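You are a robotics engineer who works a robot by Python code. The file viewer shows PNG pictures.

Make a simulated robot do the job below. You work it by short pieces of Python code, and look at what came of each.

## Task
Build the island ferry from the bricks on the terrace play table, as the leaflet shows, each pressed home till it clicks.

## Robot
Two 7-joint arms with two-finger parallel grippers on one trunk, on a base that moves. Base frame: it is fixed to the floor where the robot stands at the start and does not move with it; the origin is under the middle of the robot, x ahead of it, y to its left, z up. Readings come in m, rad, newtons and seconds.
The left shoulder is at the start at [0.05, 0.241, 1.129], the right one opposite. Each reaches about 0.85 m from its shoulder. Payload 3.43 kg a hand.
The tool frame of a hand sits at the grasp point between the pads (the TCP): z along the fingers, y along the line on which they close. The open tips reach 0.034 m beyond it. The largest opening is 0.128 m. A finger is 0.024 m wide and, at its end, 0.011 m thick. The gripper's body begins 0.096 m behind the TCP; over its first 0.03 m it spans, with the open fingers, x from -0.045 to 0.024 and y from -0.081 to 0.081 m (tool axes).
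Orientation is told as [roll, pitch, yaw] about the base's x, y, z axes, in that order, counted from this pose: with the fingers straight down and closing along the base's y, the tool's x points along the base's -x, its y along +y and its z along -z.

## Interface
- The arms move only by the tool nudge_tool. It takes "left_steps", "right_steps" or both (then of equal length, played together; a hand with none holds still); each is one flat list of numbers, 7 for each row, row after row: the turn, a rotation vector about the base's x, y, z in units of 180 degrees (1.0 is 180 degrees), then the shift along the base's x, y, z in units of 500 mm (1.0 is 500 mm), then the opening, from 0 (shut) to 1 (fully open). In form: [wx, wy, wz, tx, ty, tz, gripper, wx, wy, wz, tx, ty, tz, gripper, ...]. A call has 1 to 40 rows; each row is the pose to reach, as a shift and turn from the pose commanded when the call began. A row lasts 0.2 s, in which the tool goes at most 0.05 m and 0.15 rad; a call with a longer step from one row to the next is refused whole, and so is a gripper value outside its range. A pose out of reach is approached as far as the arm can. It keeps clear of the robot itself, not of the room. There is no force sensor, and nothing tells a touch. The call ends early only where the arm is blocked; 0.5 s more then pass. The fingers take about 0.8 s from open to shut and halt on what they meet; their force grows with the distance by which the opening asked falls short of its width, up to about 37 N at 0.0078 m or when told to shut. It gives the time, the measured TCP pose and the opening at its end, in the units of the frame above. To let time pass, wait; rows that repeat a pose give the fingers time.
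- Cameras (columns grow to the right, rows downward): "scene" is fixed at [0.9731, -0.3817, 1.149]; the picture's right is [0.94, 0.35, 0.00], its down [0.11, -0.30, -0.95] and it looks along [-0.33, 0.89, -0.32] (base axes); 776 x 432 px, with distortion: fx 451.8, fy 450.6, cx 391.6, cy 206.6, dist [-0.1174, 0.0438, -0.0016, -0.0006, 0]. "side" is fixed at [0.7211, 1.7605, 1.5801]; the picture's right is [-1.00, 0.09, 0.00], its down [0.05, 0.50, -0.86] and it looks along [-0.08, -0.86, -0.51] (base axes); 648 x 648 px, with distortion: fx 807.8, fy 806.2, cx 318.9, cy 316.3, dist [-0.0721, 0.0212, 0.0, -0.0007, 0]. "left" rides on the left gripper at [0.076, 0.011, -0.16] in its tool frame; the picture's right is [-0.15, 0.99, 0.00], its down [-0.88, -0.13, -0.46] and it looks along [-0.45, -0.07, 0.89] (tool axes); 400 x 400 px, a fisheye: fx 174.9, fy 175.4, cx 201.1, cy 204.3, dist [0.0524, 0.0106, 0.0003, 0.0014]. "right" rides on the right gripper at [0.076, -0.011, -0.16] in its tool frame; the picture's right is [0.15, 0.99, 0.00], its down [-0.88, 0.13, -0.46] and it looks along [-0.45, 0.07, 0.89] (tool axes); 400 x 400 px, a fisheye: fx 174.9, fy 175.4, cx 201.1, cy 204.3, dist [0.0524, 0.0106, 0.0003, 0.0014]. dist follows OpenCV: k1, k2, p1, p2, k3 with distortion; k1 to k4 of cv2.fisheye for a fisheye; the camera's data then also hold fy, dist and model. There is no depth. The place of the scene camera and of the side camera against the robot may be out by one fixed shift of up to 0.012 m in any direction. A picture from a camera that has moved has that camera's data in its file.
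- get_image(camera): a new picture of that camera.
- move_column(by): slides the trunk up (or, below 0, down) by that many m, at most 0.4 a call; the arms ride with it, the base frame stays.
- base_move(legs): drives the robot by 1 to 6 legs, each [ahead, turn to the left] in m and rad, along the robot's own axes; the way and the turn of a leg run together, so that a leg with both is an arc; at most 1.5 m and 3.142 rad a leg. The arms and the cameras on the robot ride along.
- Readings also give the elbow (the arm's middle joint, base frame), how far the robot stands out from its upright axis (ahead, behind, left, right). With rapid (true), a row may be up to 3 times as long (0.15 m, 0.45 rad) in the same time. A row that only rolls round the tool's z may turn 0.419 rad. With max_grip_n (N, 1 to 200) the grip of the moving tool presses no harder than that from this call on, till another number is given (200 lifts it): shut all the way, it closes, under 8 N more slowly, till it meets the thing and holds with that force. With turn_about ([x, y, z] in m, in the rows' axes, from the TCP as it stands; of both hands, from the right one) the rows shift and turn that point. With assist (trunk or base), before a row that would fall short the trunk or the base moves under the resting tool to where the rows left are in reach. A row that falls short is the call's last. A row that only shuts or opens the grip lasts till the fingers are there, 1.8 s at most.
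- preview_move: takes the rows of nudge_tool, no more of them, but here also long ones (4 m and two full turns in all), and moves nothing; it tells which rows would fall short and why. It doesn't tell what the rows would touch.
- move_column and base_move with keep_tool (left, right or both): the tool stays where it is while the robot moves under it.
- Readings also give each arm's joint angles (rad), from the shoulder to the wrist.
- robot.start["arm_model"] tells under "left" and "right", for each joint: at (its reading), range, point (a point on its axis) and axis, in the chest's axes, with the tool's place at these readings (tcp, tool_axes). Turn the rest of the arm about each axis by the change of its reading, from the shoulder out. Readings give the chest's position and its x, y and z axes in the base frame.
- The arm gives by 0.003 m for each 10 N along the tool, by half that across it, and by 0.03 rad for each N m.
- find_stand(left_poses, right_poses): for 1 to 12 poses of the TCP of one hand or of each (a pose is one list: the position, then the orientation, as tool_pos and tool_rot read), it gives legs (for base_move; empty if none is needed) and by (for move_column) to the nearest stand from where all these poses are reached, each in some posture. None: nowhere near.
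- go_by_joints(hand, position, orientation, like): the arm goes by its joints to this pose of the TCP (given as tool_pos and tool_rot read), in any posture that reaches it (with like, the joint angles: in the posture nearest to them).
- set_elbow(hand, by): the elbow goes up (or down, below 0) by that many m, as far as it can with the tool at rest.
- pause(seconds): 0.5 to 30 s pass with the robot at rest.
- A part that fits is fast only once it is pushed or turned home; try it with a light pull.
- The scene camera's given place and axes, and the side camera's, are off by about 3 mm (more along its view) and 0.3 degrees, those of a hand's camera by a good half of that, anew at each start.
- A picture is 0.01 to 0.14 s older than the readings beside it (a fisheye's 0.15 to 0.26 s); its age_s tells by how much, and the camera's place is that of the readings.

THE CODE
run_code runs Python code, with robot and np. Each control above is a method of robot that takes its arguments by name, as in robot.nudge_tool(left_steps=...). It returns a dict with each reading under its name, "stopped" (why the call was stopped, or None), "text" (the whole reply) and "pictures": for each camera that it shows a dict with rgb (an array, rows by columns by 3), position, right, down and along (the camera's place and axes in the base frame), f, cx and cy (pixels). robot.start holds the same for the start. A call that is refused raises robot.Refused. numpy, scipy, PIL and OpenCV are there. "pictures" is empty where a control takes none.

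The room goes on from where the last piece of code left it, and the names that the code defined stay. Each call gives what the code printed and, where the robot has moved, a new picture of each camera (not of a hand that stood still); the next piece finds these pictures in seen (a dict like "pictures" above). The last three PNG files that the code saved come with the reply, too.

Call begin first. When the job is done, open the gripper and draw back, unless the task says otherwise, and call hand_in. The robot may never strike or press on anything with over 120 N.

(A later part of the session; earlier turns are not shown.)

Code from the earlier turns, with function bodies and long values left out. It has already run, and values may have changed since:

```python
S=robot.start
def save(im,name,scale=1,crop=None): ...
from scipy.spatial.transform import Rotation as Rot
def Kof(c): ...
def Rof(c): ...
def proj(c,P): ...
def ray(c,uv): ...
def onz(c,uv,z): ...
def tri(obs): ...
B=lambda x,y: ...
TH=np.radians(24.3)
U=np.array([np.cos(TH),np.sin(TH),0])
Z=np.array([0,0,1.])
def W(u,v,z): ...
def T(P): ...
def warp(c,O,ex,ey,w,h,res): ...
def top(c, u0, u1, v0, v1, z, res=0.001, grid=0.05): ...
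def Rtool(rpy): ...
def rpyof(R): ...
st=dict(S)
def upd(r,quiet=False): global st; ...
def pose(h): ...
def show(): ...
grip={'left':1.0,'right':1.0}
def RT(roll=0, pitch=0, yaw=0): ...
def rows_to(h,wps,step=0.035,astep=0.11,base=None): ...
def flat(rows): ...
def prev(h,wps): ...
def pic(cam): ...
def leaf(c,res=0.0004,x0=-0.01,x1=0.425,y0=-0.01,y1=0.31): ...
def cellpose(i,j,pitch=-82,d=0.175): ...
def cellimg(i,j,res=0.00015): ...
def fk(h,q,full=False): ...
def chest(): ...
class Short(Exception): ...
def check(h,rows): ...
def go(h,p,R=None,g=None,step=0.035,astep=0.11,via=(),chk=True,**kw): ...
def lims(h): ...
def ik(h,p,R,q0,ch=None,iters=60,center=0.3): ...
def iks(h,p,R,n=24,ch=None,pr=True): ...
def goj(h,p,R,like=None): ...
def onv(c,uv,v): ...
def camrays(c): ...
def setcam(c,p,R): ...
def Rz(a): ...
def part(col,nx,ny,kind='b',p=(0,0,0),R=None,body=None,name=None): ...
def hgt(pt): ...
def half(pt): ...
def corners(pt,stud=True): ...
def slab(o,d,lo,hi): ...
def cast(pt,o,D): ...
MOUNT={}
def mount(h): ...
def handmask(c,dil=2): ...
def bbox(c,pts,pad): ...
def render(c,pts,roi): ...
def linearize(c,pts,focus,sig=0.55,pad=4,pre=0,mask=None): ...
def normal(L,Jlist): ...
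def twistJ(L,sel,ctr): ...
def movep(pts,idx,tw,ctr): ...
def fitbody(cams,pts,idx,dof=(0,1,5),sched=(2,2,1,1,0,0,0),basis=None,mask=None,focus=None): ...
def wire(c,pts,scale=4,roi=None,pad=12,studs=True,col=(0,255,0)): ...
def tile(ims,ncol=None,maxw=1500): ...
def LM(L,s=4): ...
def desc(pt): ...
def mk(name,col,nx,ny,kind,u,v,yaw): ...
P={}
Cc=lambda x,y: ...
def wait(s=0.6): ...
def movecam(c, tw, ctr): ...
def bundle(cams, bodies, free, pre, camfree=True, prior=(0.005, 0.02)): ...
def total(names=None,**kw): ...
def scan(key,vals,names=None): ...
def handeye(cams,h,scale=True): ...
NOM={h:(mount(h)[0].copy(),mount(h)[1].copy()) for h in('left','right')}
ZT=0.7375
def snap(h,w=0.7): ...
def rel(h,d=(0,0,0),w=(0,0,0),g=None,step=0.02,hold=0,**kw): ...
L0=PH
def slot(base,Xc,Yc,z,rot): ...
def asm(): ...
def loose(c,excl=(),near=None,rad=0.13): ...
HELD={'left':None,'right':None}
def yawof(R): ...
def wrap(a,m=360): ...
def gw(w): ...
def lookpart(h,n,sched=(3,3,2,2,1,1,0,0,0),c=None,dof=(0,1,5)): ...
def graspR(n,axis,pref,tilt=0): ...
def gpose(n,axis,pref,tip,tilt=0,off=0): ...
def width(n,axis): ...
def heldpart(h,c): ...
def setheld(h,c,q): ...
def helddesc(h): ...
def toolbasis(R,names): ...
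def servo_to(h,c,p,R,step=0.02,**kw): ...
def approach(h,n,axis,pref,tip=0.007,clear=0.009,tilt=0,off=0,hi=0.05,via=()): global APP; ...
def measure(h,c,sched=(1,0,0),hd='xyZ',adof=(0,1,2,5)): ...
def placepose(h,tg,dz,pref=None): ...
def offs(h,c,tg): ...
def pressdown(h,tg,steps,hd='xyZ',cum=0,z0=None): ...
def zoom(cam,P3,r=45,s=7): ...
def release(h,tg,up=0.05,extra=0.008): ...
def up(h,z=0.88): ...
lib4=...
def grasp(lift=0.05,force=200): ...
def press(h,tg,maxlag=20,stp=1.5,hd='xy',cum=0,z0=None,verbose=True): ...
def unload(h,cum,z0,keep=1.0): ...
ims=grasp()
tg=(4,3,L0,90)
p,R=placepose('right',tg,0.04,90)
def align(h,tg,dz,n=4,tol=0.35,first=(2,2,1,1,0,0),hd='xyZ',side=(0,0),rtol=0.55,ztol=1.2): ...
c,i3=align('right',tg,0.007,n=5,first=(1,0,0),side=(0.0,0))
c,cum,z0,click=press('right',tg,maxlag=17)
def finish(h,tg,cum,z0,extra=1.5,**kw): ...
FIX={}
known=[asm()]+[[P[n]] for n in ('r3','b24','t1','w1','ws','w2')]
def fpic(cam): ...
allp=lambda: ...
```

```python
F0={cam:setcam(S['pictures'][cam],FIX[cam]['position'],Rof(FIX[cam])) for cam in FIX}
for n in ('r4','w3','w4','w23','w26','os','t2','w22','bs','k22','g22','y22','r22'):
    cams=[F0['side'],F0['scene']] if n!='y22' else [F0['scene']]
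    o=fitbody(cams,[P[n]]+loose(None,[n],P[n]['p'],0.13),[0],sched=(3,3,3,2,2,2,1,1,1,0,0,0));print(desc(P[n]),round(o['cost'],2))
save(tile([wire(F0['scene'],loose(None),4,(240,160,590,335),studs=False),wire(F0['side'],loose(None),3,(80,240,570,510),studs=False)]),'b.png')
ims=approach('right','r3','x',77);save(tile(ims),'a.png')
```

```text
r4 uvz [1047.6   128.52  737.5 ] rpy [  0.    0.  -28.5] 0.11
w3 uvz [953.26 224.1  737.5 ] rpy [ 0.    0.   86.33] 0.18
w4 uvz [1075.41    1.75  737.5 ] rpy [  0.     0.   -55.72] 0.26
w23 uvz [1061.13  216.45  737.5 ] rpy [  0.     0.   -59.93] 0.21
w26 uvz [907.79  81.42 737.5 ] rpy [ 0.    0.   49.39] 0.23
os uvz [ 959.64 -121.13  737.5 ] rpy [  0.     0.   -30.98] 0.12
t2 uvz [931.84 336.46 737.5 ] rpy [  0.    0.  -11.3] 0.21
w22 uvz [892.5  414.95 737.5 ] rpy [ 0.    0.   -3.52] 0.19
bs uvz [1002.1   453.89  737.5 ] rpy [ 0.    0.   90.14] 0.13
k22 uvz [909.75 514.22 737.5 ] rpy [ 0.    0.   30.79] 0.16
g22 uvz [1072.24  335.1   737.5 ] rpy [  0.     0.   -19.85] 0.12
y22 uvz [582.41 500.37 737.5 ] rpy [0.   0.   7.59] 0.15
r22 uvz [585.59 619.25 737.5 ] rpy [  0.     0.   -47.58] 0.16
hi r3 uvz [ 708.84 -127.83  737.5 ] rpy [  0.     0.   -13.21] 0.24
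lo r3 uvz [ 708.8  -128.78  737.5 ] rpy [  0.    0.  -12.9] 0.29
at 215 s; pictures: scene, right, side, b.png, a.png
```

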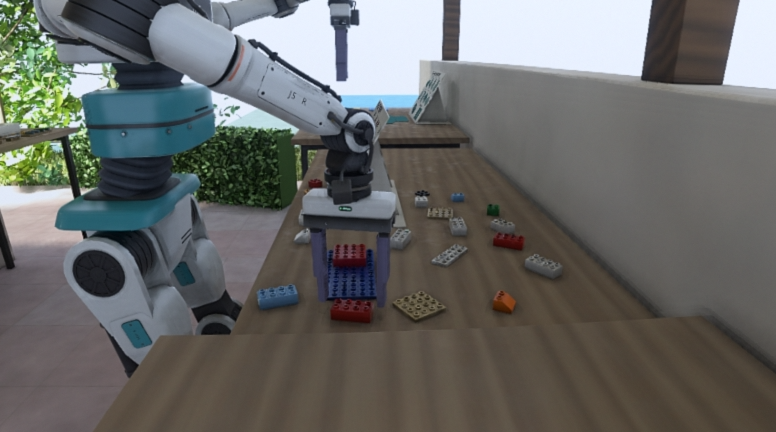

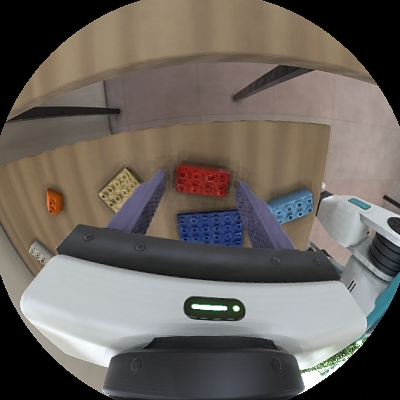

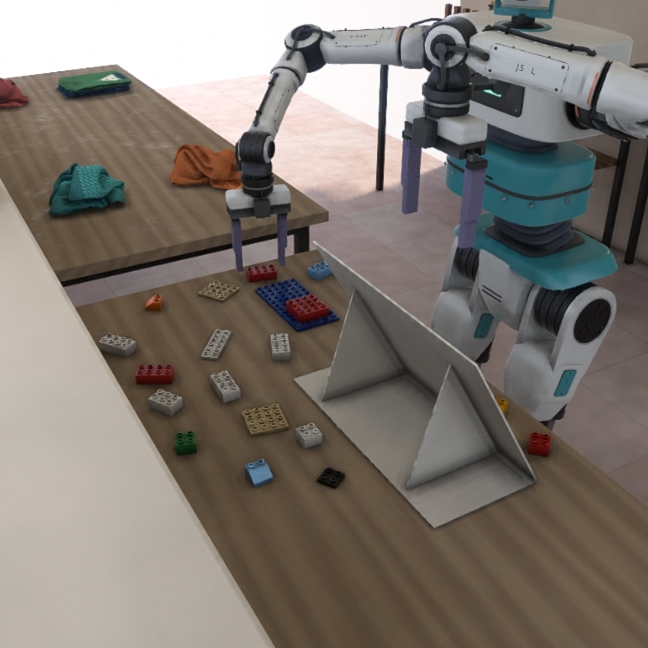

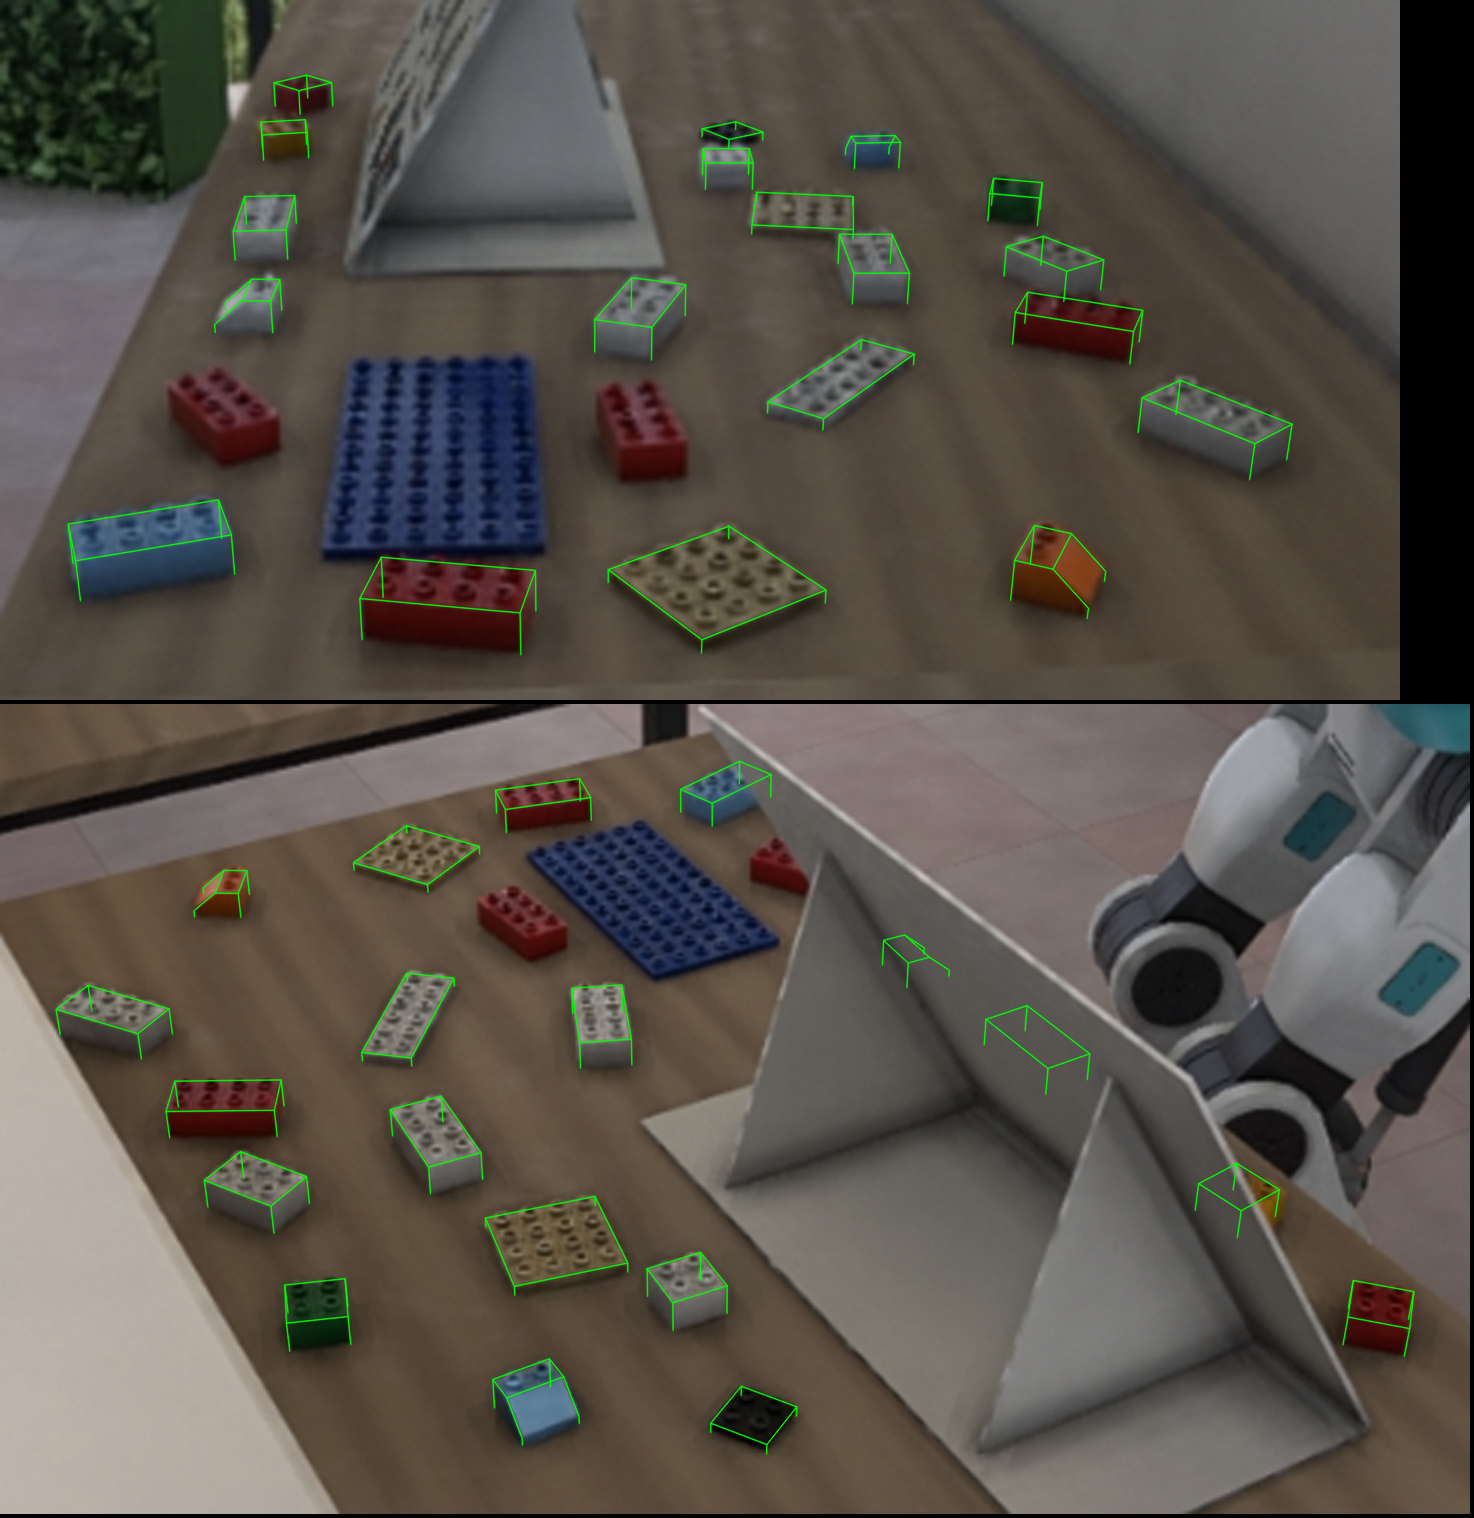

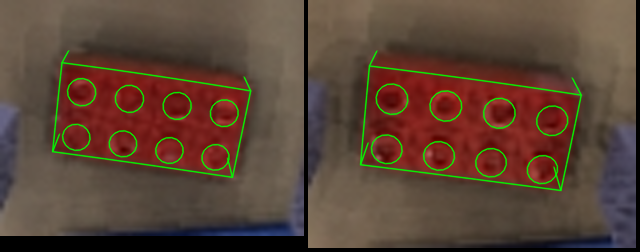

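```python
def bring(h,tg,pref,side=(2,0),fin=(0,0),hi=0.04):
    p,R=placepose(h,tg,hi,pref);go(h,p+P['base']['R']@np.r_[side,0]/1000,R)
    c,i2=align(h,tg,0.03,n=3,side=side,tol=0.8)
    c,i2=align(h,tg,0.008,n=2,first=(1,0,0),side=side,tol=0.8)
    c,i3=align(h,tg,0.007,n=6,first=(1,0,0),side=fin);return c,i3
ims=grasp();tg=(6,3,L0,90)
c,i3=bring('right',tg,90);e,w=offs('right',c,tg)
if np.abs(e[:2]).max()<0.7:
    c,cum,z0,click=press('right',tg,maxlag=17)
    if click: c,A,o=finish('right',tg,cum,z0);i3.append(wire(c,A,pad=5,studs=False))
save(tile(ims+i3),'a.png')
```

```text
at grasp err [-0.   1.1 -0.8] [ 0.25 -0.04  0.19]
 at grasp err [ 0.4 -0.4  0.9] [ 0.21 -0.04 -0.07]
 gap 0.0624
 pred held r3 xyz [ 0.17 -0.   42.12] yaw -90.07 pitch -0.20 roll -0.08
 fit  held r3 xyz [ 0.19 -0.4  42.12] yaw -89.55 pitch -0.20 roll -0.08 0.23 gap 0.0624
 off XYZ [ 0.85  0.55 39.02] rot [-0.03 -0.1  -0.2 ] | uvz [701.34  17.89 737.61] rpy [  0.     0.   -90.15] | r3 xyz [ 0.24 -0.39 42.12] yaw -89.65 pitch -0.20 roll -0.08 0.23
 off XYZ [ 2.22 -0.63 29.84] rot [-0.04 -0.13 -0.2 ] | uvz [701.38  17.63 737.63] rpy [  0.     0.   -90.22] | r3 xyz [ 0.27 -0.4  42.12] yaw -89.77 pitch -0.20 roll -0.08 0.25
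 off XYZ [ 2.3  -0.53 29.92] rot [-0.04 -0.13 -0.13] | uvz [701.35  17.66 737.6 ] rpy [  0.     0.   -90.23] | r3 xyz [ 0.28 -0.38 42.12] yaw -89.72 pitch -0.20 roll -0.08 0.28
 off XYZ [ 2.86 -1.41  7.52] rot [ 0.02 -0.12 -0.33] | uvz [701.25  18.75 738.95] rpy [  0.     0.   -90.23] | r3 xyz [ 0.26 -0.39 42.12] yaw -89.93 pitch -0.20 roll -0.08 0.32
 off XYZ [ 2.98 -1.28  7.63] rot [ 0.02 -0.12 -0.36] | uvz [701.2   18.77 738.89] rpy [  0.     0.   -90.23] | r3 xyz [ 0.27 -0.38 42.12] yaw -89.94 pitch -0.20 roll -0.08 0.32
 off XYZ [0.   0.69 7.69] rot [-0.05 -0.07 -0.28] | uvz [700.54  19.14 737.96] rpy [  0.    0.  -90.2] | r3 xyz [ 0.25 -0.39 42.12] yaw -89.89 pitch -0.20 roll -0.08 0.31
 off XYZ [-0.05 -0.36  6.57] rot [-0.11 -0.07 -0.39] | uvz [701.53  18.41 738.74] rpy [  0.     0.   -90.17] | r3 xyz [ 0.24 -0.39 42.12] yaw -89.99 pitch -0.20 roll -0.08 0.29
 off XYZ [-0.06 -0.27  6.48] rot [-0.11 -0.07 -0.33] | uvz [701.49  18.44 738.83] rpy [  0.     0.   -90.16] | r3 xyz [ 0.24 -0.42 42.12] yaw -89.91 pitch -0.20 roll -0.08 0.42
 cmd 1.5 moved 3.0 lag -1.5 off [-0.35 -0.24  5.42] rot [-0.07 -0.06 -0.14] | uvz [701.42  19.99 738.05] | r3 xyz [ 0.26 -0.36 42.12] yaw -8 0.0624
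 cmd 3.0 moved 3.1 lag -0.1 off [-0.2  -0.06  3.82] rot [-0.03 -0.08 -0.22] | uvz [702.11  20.04 738.38] | r3 xyz [ 0.33 -0.43 42.12] yaw -8 0.0624
 cmd 4.5 moved 3.5 lag 1.0 off [-0.13 -0.04  3.46] rot [-0.02 -0.09  0.11] | uvz [702.1   20.18 738.28] | r3 xyz [ 0.29 -0.39 42.12] yaw -8 0.0624
 cmd 6.0 moved 3.5 lag 2.5 off [-0.12 -0.07  3.28] rot [ 0.04 -0.03  0.11] | uvz [701.19  19.2  738.4 ] | r3 xyz [ 0.27 -0.39 42.12] yaw -8 0.0624
 cmd 7.5 moved 3.6 lag 3.9 off [-0.12 -0.03  3.24] rot [ 0.04 -0.02  0.11] | uvz [701.14  19.17 738.34] | r3 xyz [ 0.28 -0.4  42.12] yaw -8 0.0624
 cmd 9.0 moved 3.7 lag 5.3 off [-0.11  0.    2.91] rot [ 0.04 -0.04  0.09] | uvz [701.14  19.24 738.56] | r3 xyz [ 0.29 -0.43 42.12] yaw -8 0.0624
 cmd 10.5 moved 3.8 lag 6.7 off [-0.11 -0.04  3.04] rot [ 0.04 -0.08  0.12] | uvz [701.15  19.2  738.35] | r3 xyz [ 0.29 -0.37 42.12] yaw -8 0.0624
 cmd 12.0 moved 4.0 lag 8.0 off [-0.14 -0.01  2.92] rot [ 0.05 -0.11  0.11] | uvz [701.13  19.23 738.31] | r3 xyz [ 0.27 -0.39 42.12] yaw -8 0.0624
 cmd 13.5 moved 5.0 lag 8.5 off [-0.1   0.03  2.65] rot [ 0.08 -0.22  0.08] | uvz [702.01  18.79 737.7 ] | r3 xyz [ 0.31 -0.4  42.12] yaw -8 0.0624
 cmd 15.0 moved 7.2 lag 7.8 off [-0.1   0.03  0.07] rot [ 0.03 -0.11  0.09] | uvz [701.08  19.27 738.01] | r3 xyz [ 0.33 -0.41 42.12] yaw -8 0.0624
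CLICK peak lag 8.5
released r3 base uvz [700.07  17.83 737.6 ] rpy [  0.     0.   -90.54] 0.31
at 246 s; pictures: scene, right, side, a.png
```

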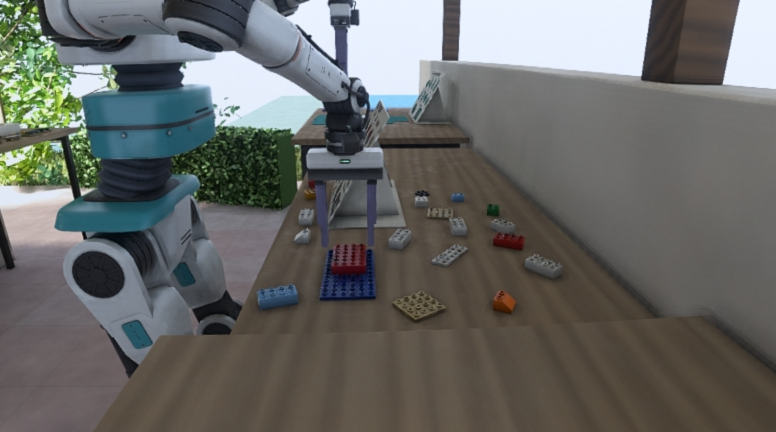

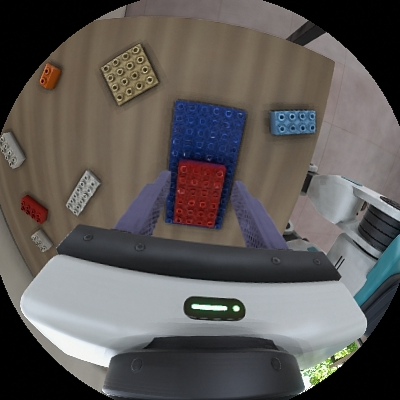

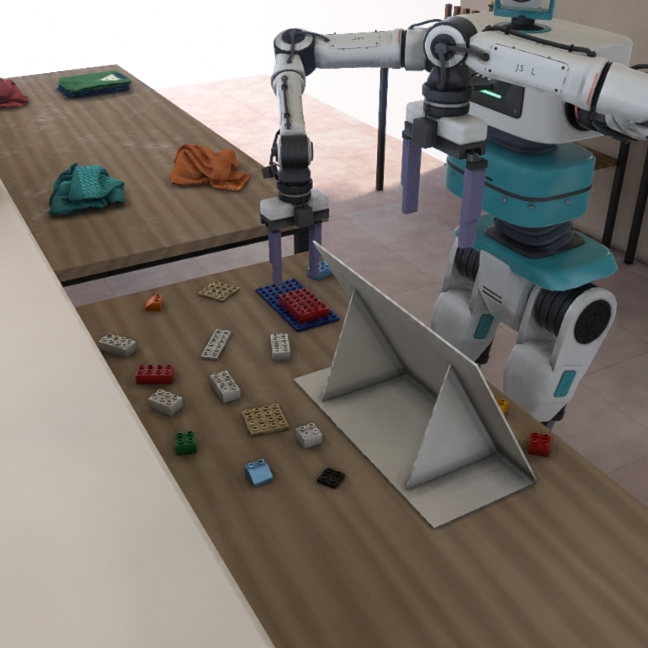

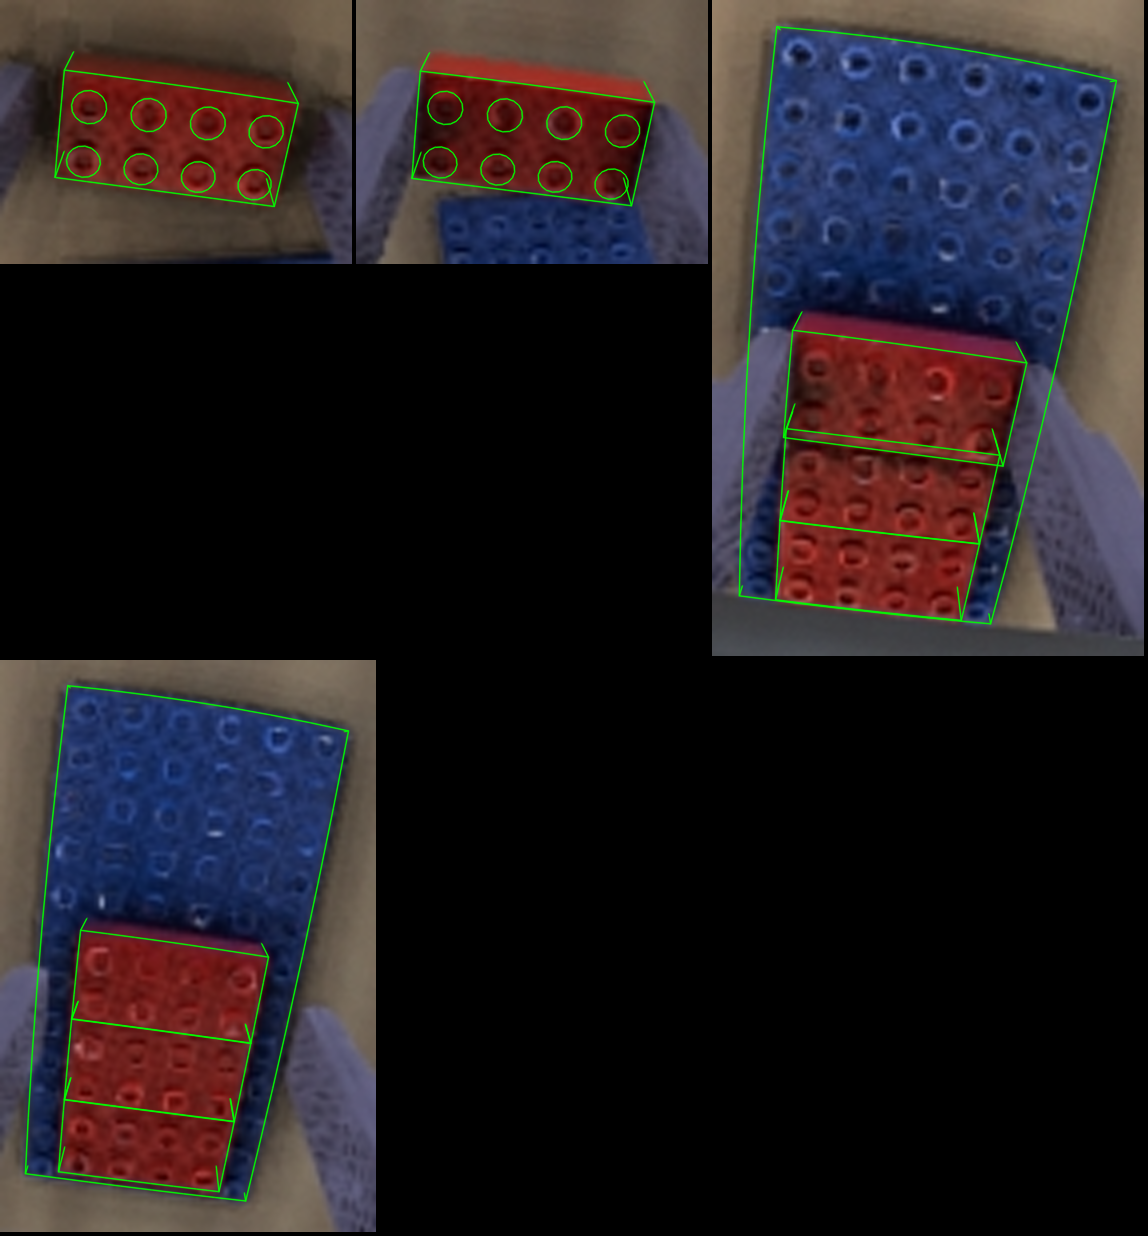

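```python
A_=lambda x,y:(240+(x+.5)/4-.5,90+(y+.5)/4-.5)
B_=lambda x,y:(80+(x+.5)/3-.5,230+(y+.5)/3-.5)
for n,a,b in [('leaf top near',A_(597,105),B_(701,35)),('leaf top far',A_(563,40),B_(1190,403)),('foot',A_(663,545),B_(642,448)),('foot2',A_(612,362),B_(1063,893)),('gus1 bot',A_(635,495),B_(728,512)),('gus1 top',A_(553,200),B_(826,178))]:
    r=tri([(F0['scene'],a),(F0['side'],b)]);print(n,T(r[0]),r[1])
print(T(onz(F0['scene'],[A_(348,552),A_(930,233),A_(1360,615)],ZT)),T(onz(F0['side'],[B_(980,778),B_(1368,752)],ZT)))
def onu(c,uv,u):
    r=ray(c,uv); t=(u-c['position']@U)/(r@U); return T(c['position']+r*t[:,None])
print('wall top at u=1.22',onu(F0['scene'],[(776,101),(600,78)],1.22),onu(F0['side'],[(0,182),(272,647)],1.22))
print('neighbour table',T(tri([(F0['scene'],(160,337)),(F0['side'],(328,211))])[0]))
```

```text
leaf top near [0.7923 0.2561 1.0032] [0.2, 0.3]
leaf top far [0.792  0.6705 0.9999] [0.5, 1.2]
foot [0.8325 0.2551 0.7397] [0.2, 0.2]
foot2 [0.8332 0.6729 0.7374] [0.2, 0.5]
gus1 bot [0.8224 0.3388 0.7421] [0.0, 0.1]
gus1 top [0.7655 0.3356 0.9391] [2.6, 3.8]
[[0.643  0.2611 0.7375]
 [1.2244 1.1846 0.7375]
 [1.2133 0.126  0.7375]] [[0.8223 0.5886 0.7375]
 [0.6407 0.6728 0.7375]]
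wall top at u=1.22 [[ 1.22   -0.2728  1.0953]
 [ 1.22    0.15    1.0972]] [[ 1.22   -0.0432  1.0903]
 [ 1.22    0.9406  1.0385]]
neighbour table [ 0.4603 -0.2568  0.7947]
at 246 s; pictures: none, as the robot has not moved
```

```python
from scipy.spatial import cKDTree
def _grid(o,a,b,s=0.008,tri_=False):
    o,a,b=map(np.array,(o,a,b));na=int(np.linalg.norm(a)/s)+2;nb=int(np.linalg.norm(b)/s)+2
    i,j=np.meshgrid(np.linspace(0,1,na),np.linspace(0,1,nb));i=i.ravel();j=j.ravel()
    if tri_: k=i+j<=1;i=i[k];j=j[k]
    return o+i[:,None]*a+j[:,None]*b
LEAF=np.vstack([_grid((0.641,0.255,ZT),(0.151,0,0.266),(0,0.418,0))]+[_grid((0.641,v,ZT),(0.183,0,0),(0.124,0,0.21),tri_=True) for v in(0.339,0.589)])
LT=cKDTree(LEAF)
def _box(lo,hi,s=0.015):
    ax=[np.linspace(a,b,int((b-a)/s)+2) for a,b in zip(lo,hi)];return np.array(np.meshgrid(*ax)).reshape(3,-1).T
def handpts(gap):
    g=gap/2;pts=[_box((-0.045,-0.081,-0.16),(0.03,0.081,-0.096)),_box((0.03,-0.032,-0.205),(0.105,0.032,-0.15))]
    for s in(1,-1): pts+=[_box((-0.012,g,-0.096),(0.012,g+0.019,0.0))*[1,s,1],_box((-0.012,g,0),(0.012,g+0.011,0.036))*[1,s,1]]
    pts=np.vstack(pts);r=np.zeros(len(pts))
    return np.vstack([pts,[[0,0,-0.18],[0,0,-0.21],[0,0,-0.236]]]),np.r_[r,0.042,0.045,0.055]
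def envdist(X,r):
    X=T(X);d={'leaf':(LT.query(X)[0]-r).min(),'wall':(np.hypot(np.maximum(1.21-X[:,0],0),np.maximum(X[:,2]-1.11,0))-r).min(),
      'ntab':(np.linalg.norm(np.c_[np.maximum(X[:,1]+0.25,0),np.maximum(X[:,2]-0.80,0),np.maximum(0.45-X[:,0],0)],axis=1)-r).min()}
    return d
def clear(h,p,R,gap=None,elbow=None):
    hp,r=handpts(grip[h]*0.128 if gap is None else gap);d=envdist(p+hp@R.T,r)
    if elbow is not None:
        w=p-R[:,2]*0.236;X=np.linspace(w,elbow,25);d['forearm']=min(envdist(X,np.linspace(0.045,0.058,25)).values())
    return {k:round(float(v),3) for k,v in d.items()}
_go=go
def go(h,p,R=None,g=None,via=(),margin=0.012,**kw):
    pp,Rp=pose(h);R=Rp if R is None else R
    for w in list(via)+[(np.array(p,float),R)]:
        rv=Rot.from_matrix(w[1]@Rp.T).as_rotvec()
        for s in np.linspace(0,1,12)[1:]:
            d=clear(h,pp+(w[0]-pp)*s,Rot.from_rotvec(rv*s).as_matrix()@Rp,0.128*max(grip[h],g or 0))
            if min(d.values())<margin: raise Short('too near %s at %.2f'%(d,s))
        pp,Rp=w[0],w[1]
    return _go(h,p,R,g,via=via,**kw)
def now(h): p,R=pose(h);return clear(h,p,R,st[h+'_finger_gap'],np.array(st[h+'_elbow']))
up('right',0.9);go('right',W(0.66,-0.25,1.0),RT(0,0,40))
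go('left',W(0.60,0.25,1.05),RT(0,0,0),g=1.0)
calL=[]
for (u,v,z,ro,pi,ya) in [(0.66,0.13,0.90,0,0,0),(0.68,0.10,0.85,0,0,0),(0.72,0.08,0.85,0,-20,0),(0.66,0.10,0.85,0,0,-45),(0.66,0.10,0.85,0,0,-90),(0.66,0.10,0.85,0,0,-140),(0.64,0.10,0.85,0,0,-60),(0.64,0.10,0.86,-22,0,0),(0.62,0.14,0.85,0,0,50),(0.62,0.14,0.85,0,0,90)]:
    try:
        go('left',W(u,v,z),RT(ro,pi,ya)); calL.append(snap('left'));print(now('left'))
    except Short as e: print(e)
save(tile([wire(c,allp(),1,(0,0,400,260),studs=False) for c in calL],maxw=1700),'a.png')
```

```text
{'leaf': 0.06, 'wall': 0.494, 'ntab': 0.312, 'forearm': 0.165}
{'leaf': 0.073, 'wall': 0.478, 'ntab': 0.272, 'forearm': 0.139}
{'leaf': 0.091, 'wall': 0.465, 'ntab': 0.253, 'forearm': 0.164}
{'leaf': 0.09, 'wall': 0.461, 'ntab': 0.285, 'forearm': 0.149}
{'leaf': 0.098, 'wall': 0.467, 'ntab': 0.339, 'forearm': 0.147}
{'leaf': 0.088, 'wall': 0.45, 'ntab': 0.284, 'forearm': 0.147}
{'leaf': 0.104, 'wall': 0.476, 'ntab': 0.302, 'forearm': 0.158}
{'leaf': 0.069, 'wall': 0.517, 'ntab': 0.27, 'forearm': 0.134}
{'leaf': 0.112, 'wall': 0.498, 'ntab': 0.333, 'forearm': 0.156}
{'leaf': 0.086, 'wall': 0.507, 'ntab': 0.348, 'forearm': 0.148}
at 278 s; pictures: scene, right, left, side, a.png
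```

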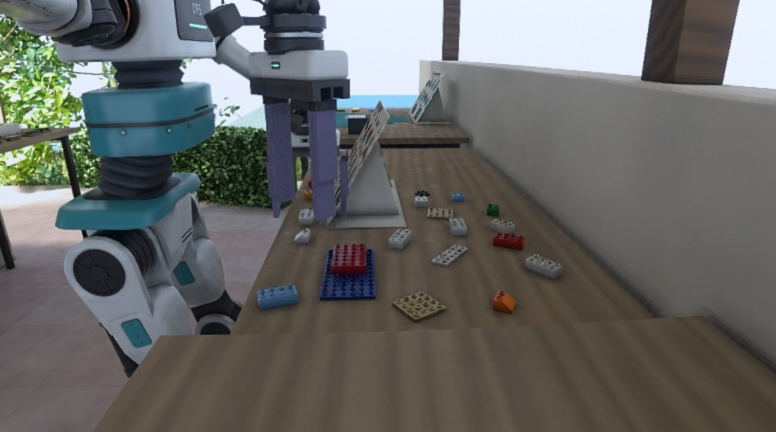

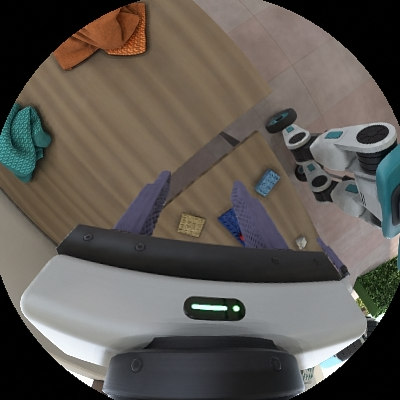

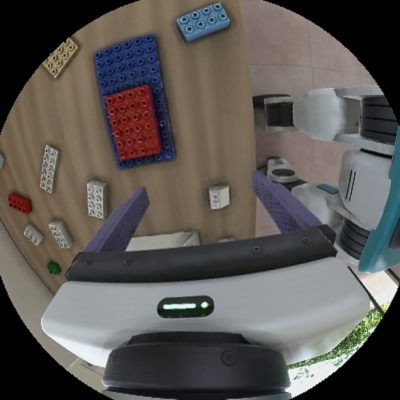

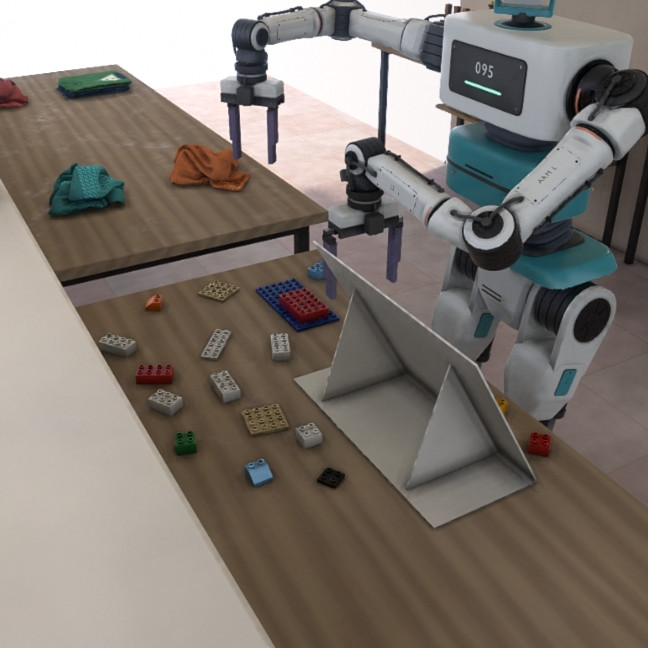

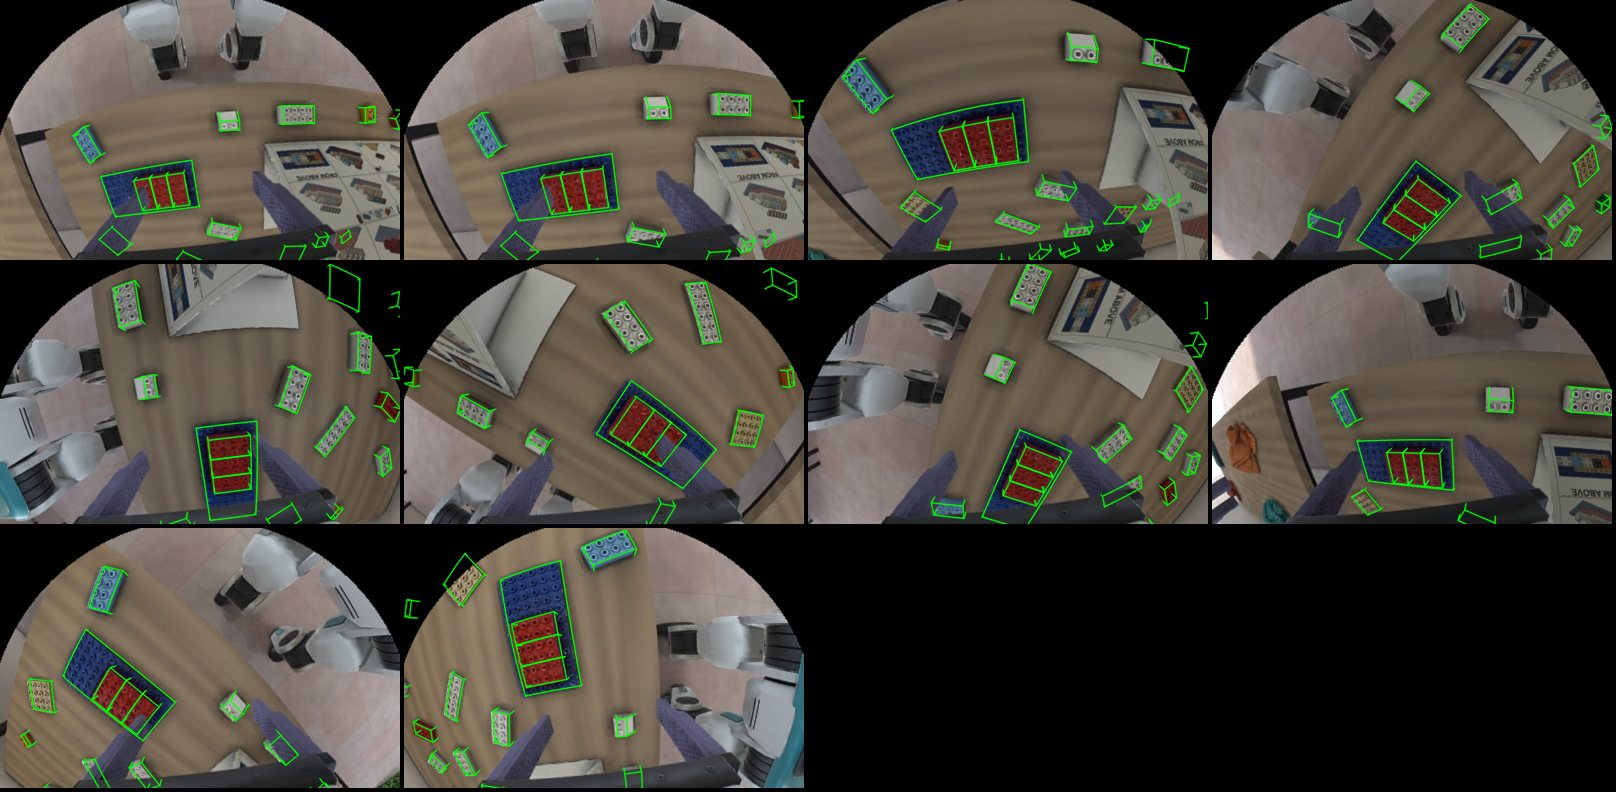

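```python
bodies=[asm()]+[[P[n]] for n in ('b24','t1','w1','ws','w2','w26')]
for pre in (2,2,1): print(bundle(calL,bodies,[()]*len(bodies),pre))
for pre in (1,0,0,0): print(bundle(calL,bodies,[(0,1,5)]+[()]*3+[(0,1,5)]*3,pre))
xl=handeye(calL,'left',scale=False)
MOUNT['left']=(NOM['left'][0]+xl[:3],Rot.from_rotvec(xl[3:6]).as_matrix()@NOM['left'][1])
go('left',W(0.60,0.18,0.88),RT(0,0,20))
for ax in 'xy':
  for pref in (0,):
    p,R=gpose('r22',ax,pref,0.007);print(ax,graspR('r22',ax,pref),clear('left',p,R,0.05),clear('left',p+Z*0.05,R,0.05))
```

```text
(np.float64(0.11376771484340667), np.float64(0.002498434595567061))
(np.float64(0.08114718825956155), np.float64(0.0014762614695247036))
(np.float64(0.14880440121038865), np.float64(0.0009235415787309429))
(np.float64(0.13744504624303858), np.float64(0.0020805995553168344))
(np.float64(0.2698345737704727), np.float64(0.0007406013891731182))
(np.float64(0.25409241123332377), np.float64(0.00021043984881627468))
(np.float64(0.251185915282072), np.float64(9.908834923926264e-05))
[[-0.1  0.   0.8 -0.2 -0.7 -0.1]
 [-0.3  0.1  0.4  0.2 -0.  -0.2]
 [ 1.  -0.2 -0.7  0.1  0.2  0.1]
 [-0.1 -0.1  0.8 -0.3 -0.6  0.2]
 [-0.1 -0.3 -0.5  0.1  0.5 -0.4]
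 [ 0.5  0.2  0.1  1.   0.2 -0.3]
 [-0.4 -0.5  0.3  0.  -0.5  0.2]
 [-0.5  0.6 -0.5 -0.2 -0.4  0.1]
 [-0.1  0.2 -0.9 -0.5  1.1  0.2]
 [-0.   0.1  0.1 -0.2  0.3  0.4]]
mount mm [-0.6483  2.3583 -2.7659] deg [-0.2357 -0.0609  0.0817] world [-0.1077  0.5186  3.9449] [ 0.1403  0.095  -0.0216] scale 1.0
x 42.41893354302675 {'leaf': 0.023, 'wall': 0.537, 'ntab': 0.786} {'leaf': 0.048, 'wall': 0.537, 'ntab': 0.796}
y -47.58106645697323 {'leaf': 0.022, 'wall': 0.534, 'ntab': 0.785} {'leaf': 0.046, 'wall': 0.534, 'ntab': 0.792}
at 281 s; pictures: scene, left, side
```

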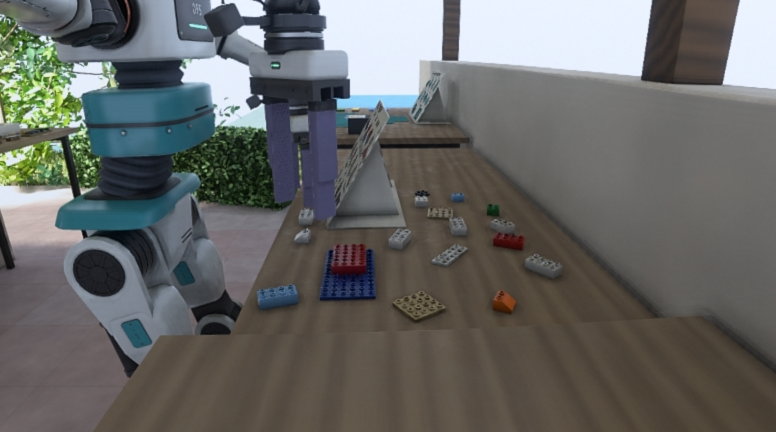

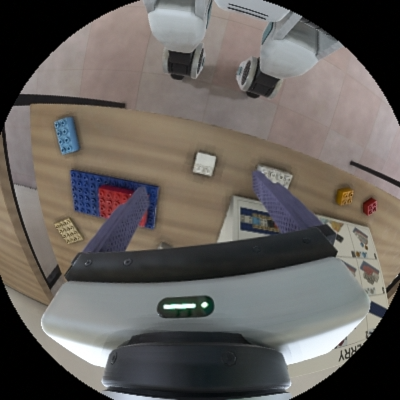

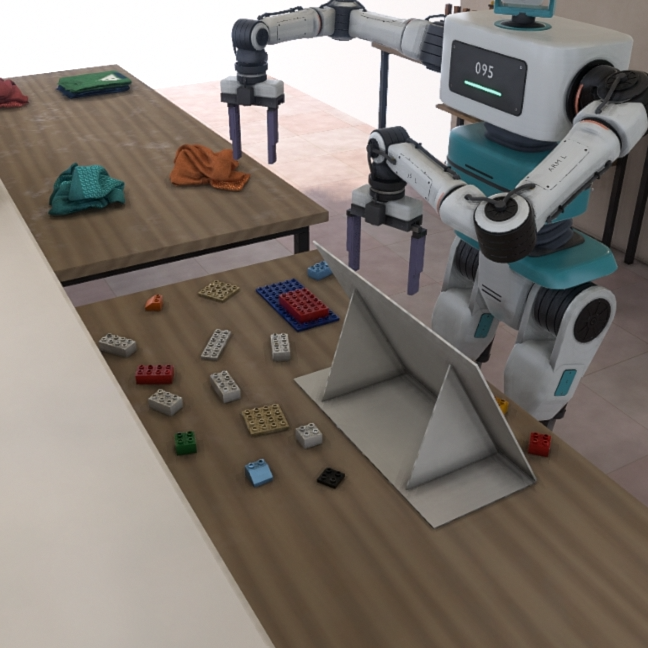

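```python
MOUNT['left']=(MOUNT['left'][0]+[0,0,0.0039],MOUNT['left'][1])
go('left',W(0.58,0.40,0.86),RT(0,0,-20),g=gw(0.05));print(now('left'))
ims=approach('left','r22','y',-40);print(now('left'));save(tile(ims),'a.png');show()
```

```text
{'leaf': 0.074, 'wall': 0.557, 'ntab': 0.582, 'forearm': 0.182}
hi r22 uvz [583.37 616.83 737.5 ] rpy [  0.     0.   -47.03] 0.12
lo r22 uvz [582.74 617.18 737.5 ] rpy [  0.     0.   -47.62] 0.21
{'leaf': 0.034, 'wall': 0.538, 'ntab': 0.785, 'forearm': 0.154}
left uvz [0.5826 0.6178 0.8   ] rpy deg (yaw rel table) [  0.17  -0.17 -46.99] gap 0.0504 q [0.955, 1.477, -1.534, 1.979, 1.262, -1.068, -0.237] elbow [0.3543 0.7455 1.184 ]
right uvz [ 0.6588 -0.2456  0.9989] rpy deg (yaw rel table) [ 0.11 -0.17 40.04] gap 0.0726 q [1.862, 1.422, -1.822, 1.84, 1.623, -1.595, -0.288] elbow [ 0.3756 -0.348   1.2264]
base [0.2605 0.1953] -0.06 chest [0.2629 0.1965 1.2128] out [0.457, 0.28, 0.608, 0.604] [-0.385, 0.016] t 286.7
at 287 s; pictures: scene, left, side, a.png
```

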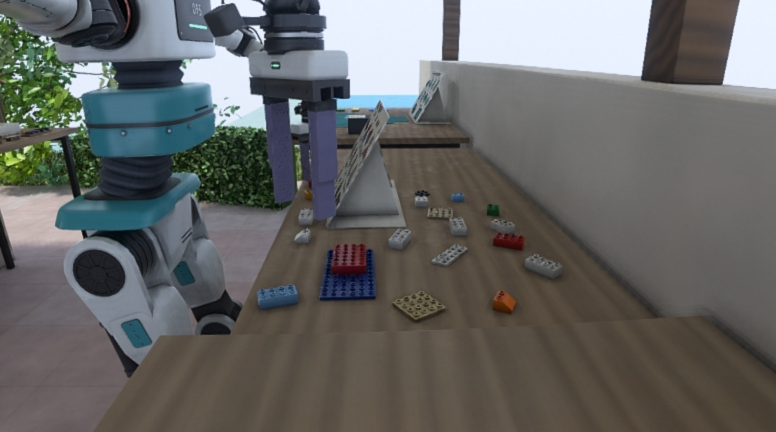

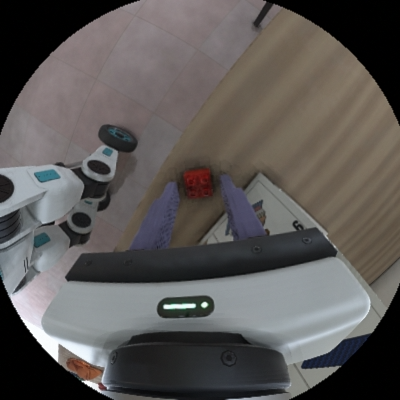

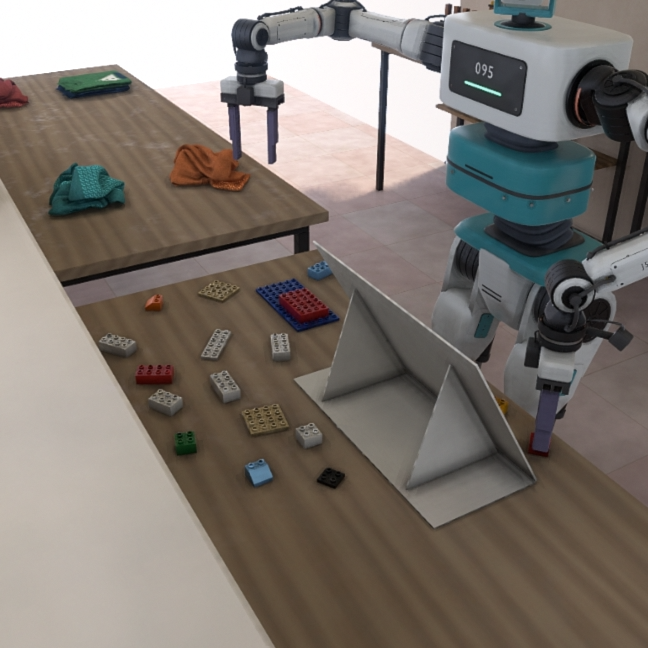

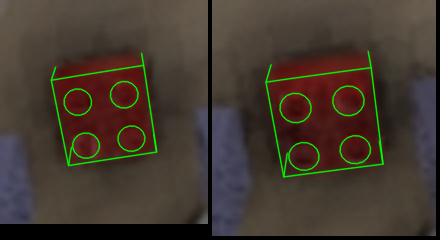

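```python
def downpose(h,u,v,tyaw):
    H=HELD[h];n=H['name']
    # keep the part level; tool x axis heading = tyaw
    R=Rz(0)@H['R'].T; hd=np.degrees(np.arctan2(R[1,1],R[0,1]))-90-np.degrees(TH);R=Rz(tyaw-hd)@R
    return W(u,v,ZT)-R@H['p'],R
def setdown(h,u,v,tyaw,hi=0.06,via=(),lift=0.05):
    n=HELD[h]['name'];p,R=downpose(h,u,v,tyaw);go(h,p+Z*hi,R,via=via)
    c=snap(h);servo_to(h,c,p+Z*0.006,R,step=0.015);c=snap(h);servo_to(h,c,p-Z*0.0012,R,step=0.003);c=snap(h)
    q=heldpart(h,c);print(' set',desc(q));P[n]['p']=np.r_[q['p'][:2],ZT];P[n]['R']=Rz(yawof(q['R'])+np.degrees(TH))
    rel(h,g=gw(st[h+'_finger_gap']+0.014));wait(0.5);HELD[h]=None;rel(h,Z*lift,step=0.012)
    c,o=lookpart(h,n,(2,1,1,0,0));print(' now',desc(P[n]),round(o['cost'],2));return [wire(c,[P[n]])]
ims=grasp(0.06)
go('left',W(0.58,0.35,0.86),RT(0,0,-20))
ims+=setdown('left',0.595,0.05,0);save(tile(ims),'a.png')
go('left',W(0.58,0.25,0.90),RT(0,0,0));go('left',W(0.60,0.50,1.09),RT(0,0,0));show()
```

```text
at grasp err [ 1.1  0.3 -0.5] [ 0.23 -0.27  0.6 ]
 gap 0.0306
 pred held r22 xyz [-0.62  0.   43.47] yaw 0.60 pitch -0.16 roll 0.31
 fit  held r22 xyz [-0.73 -0.02 43.47] yaw -0.13 pitch -0.16 roll 0.31 0.21 gap 0.0306
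 set r22 uvz [595.12  49.65 736.9 ] rpy [ 0.24 -0.03  0.03]
 now r22 uvz [593.13  49.84 737.5 ] rpy [0.   0.   0.62] 0.21
left uvz [0.5993 0.4996 1.0895] rpy deg (yaw rel table) [-0.    0.06 -0.01] gap 0.0445 q [1.471, 1.234, -1.037, 2.204, 1.815, -1.941, 1.009] elbow [0.4317 0.7226 1.213 ]
right uvz [ 0.6598 -0.2463  0.9991] rpy deg (yaw rel table) [ 0.11 -0.17 40.04] gap 0.0726 q [1.859, 1.422, -1.824, 1.84, 1.621, -1.59, -0.288] elbow [ 0.3751 -0.35    1.2277]
base [0.2605 0.1953] -0.06 chest [0.264  0.197  1.2132] out [0.457, 0.28, 0.596, 0.605] [-0.385, 0.016] t 308.6
at 309 s; pictures: scene, left, side, a.png
```

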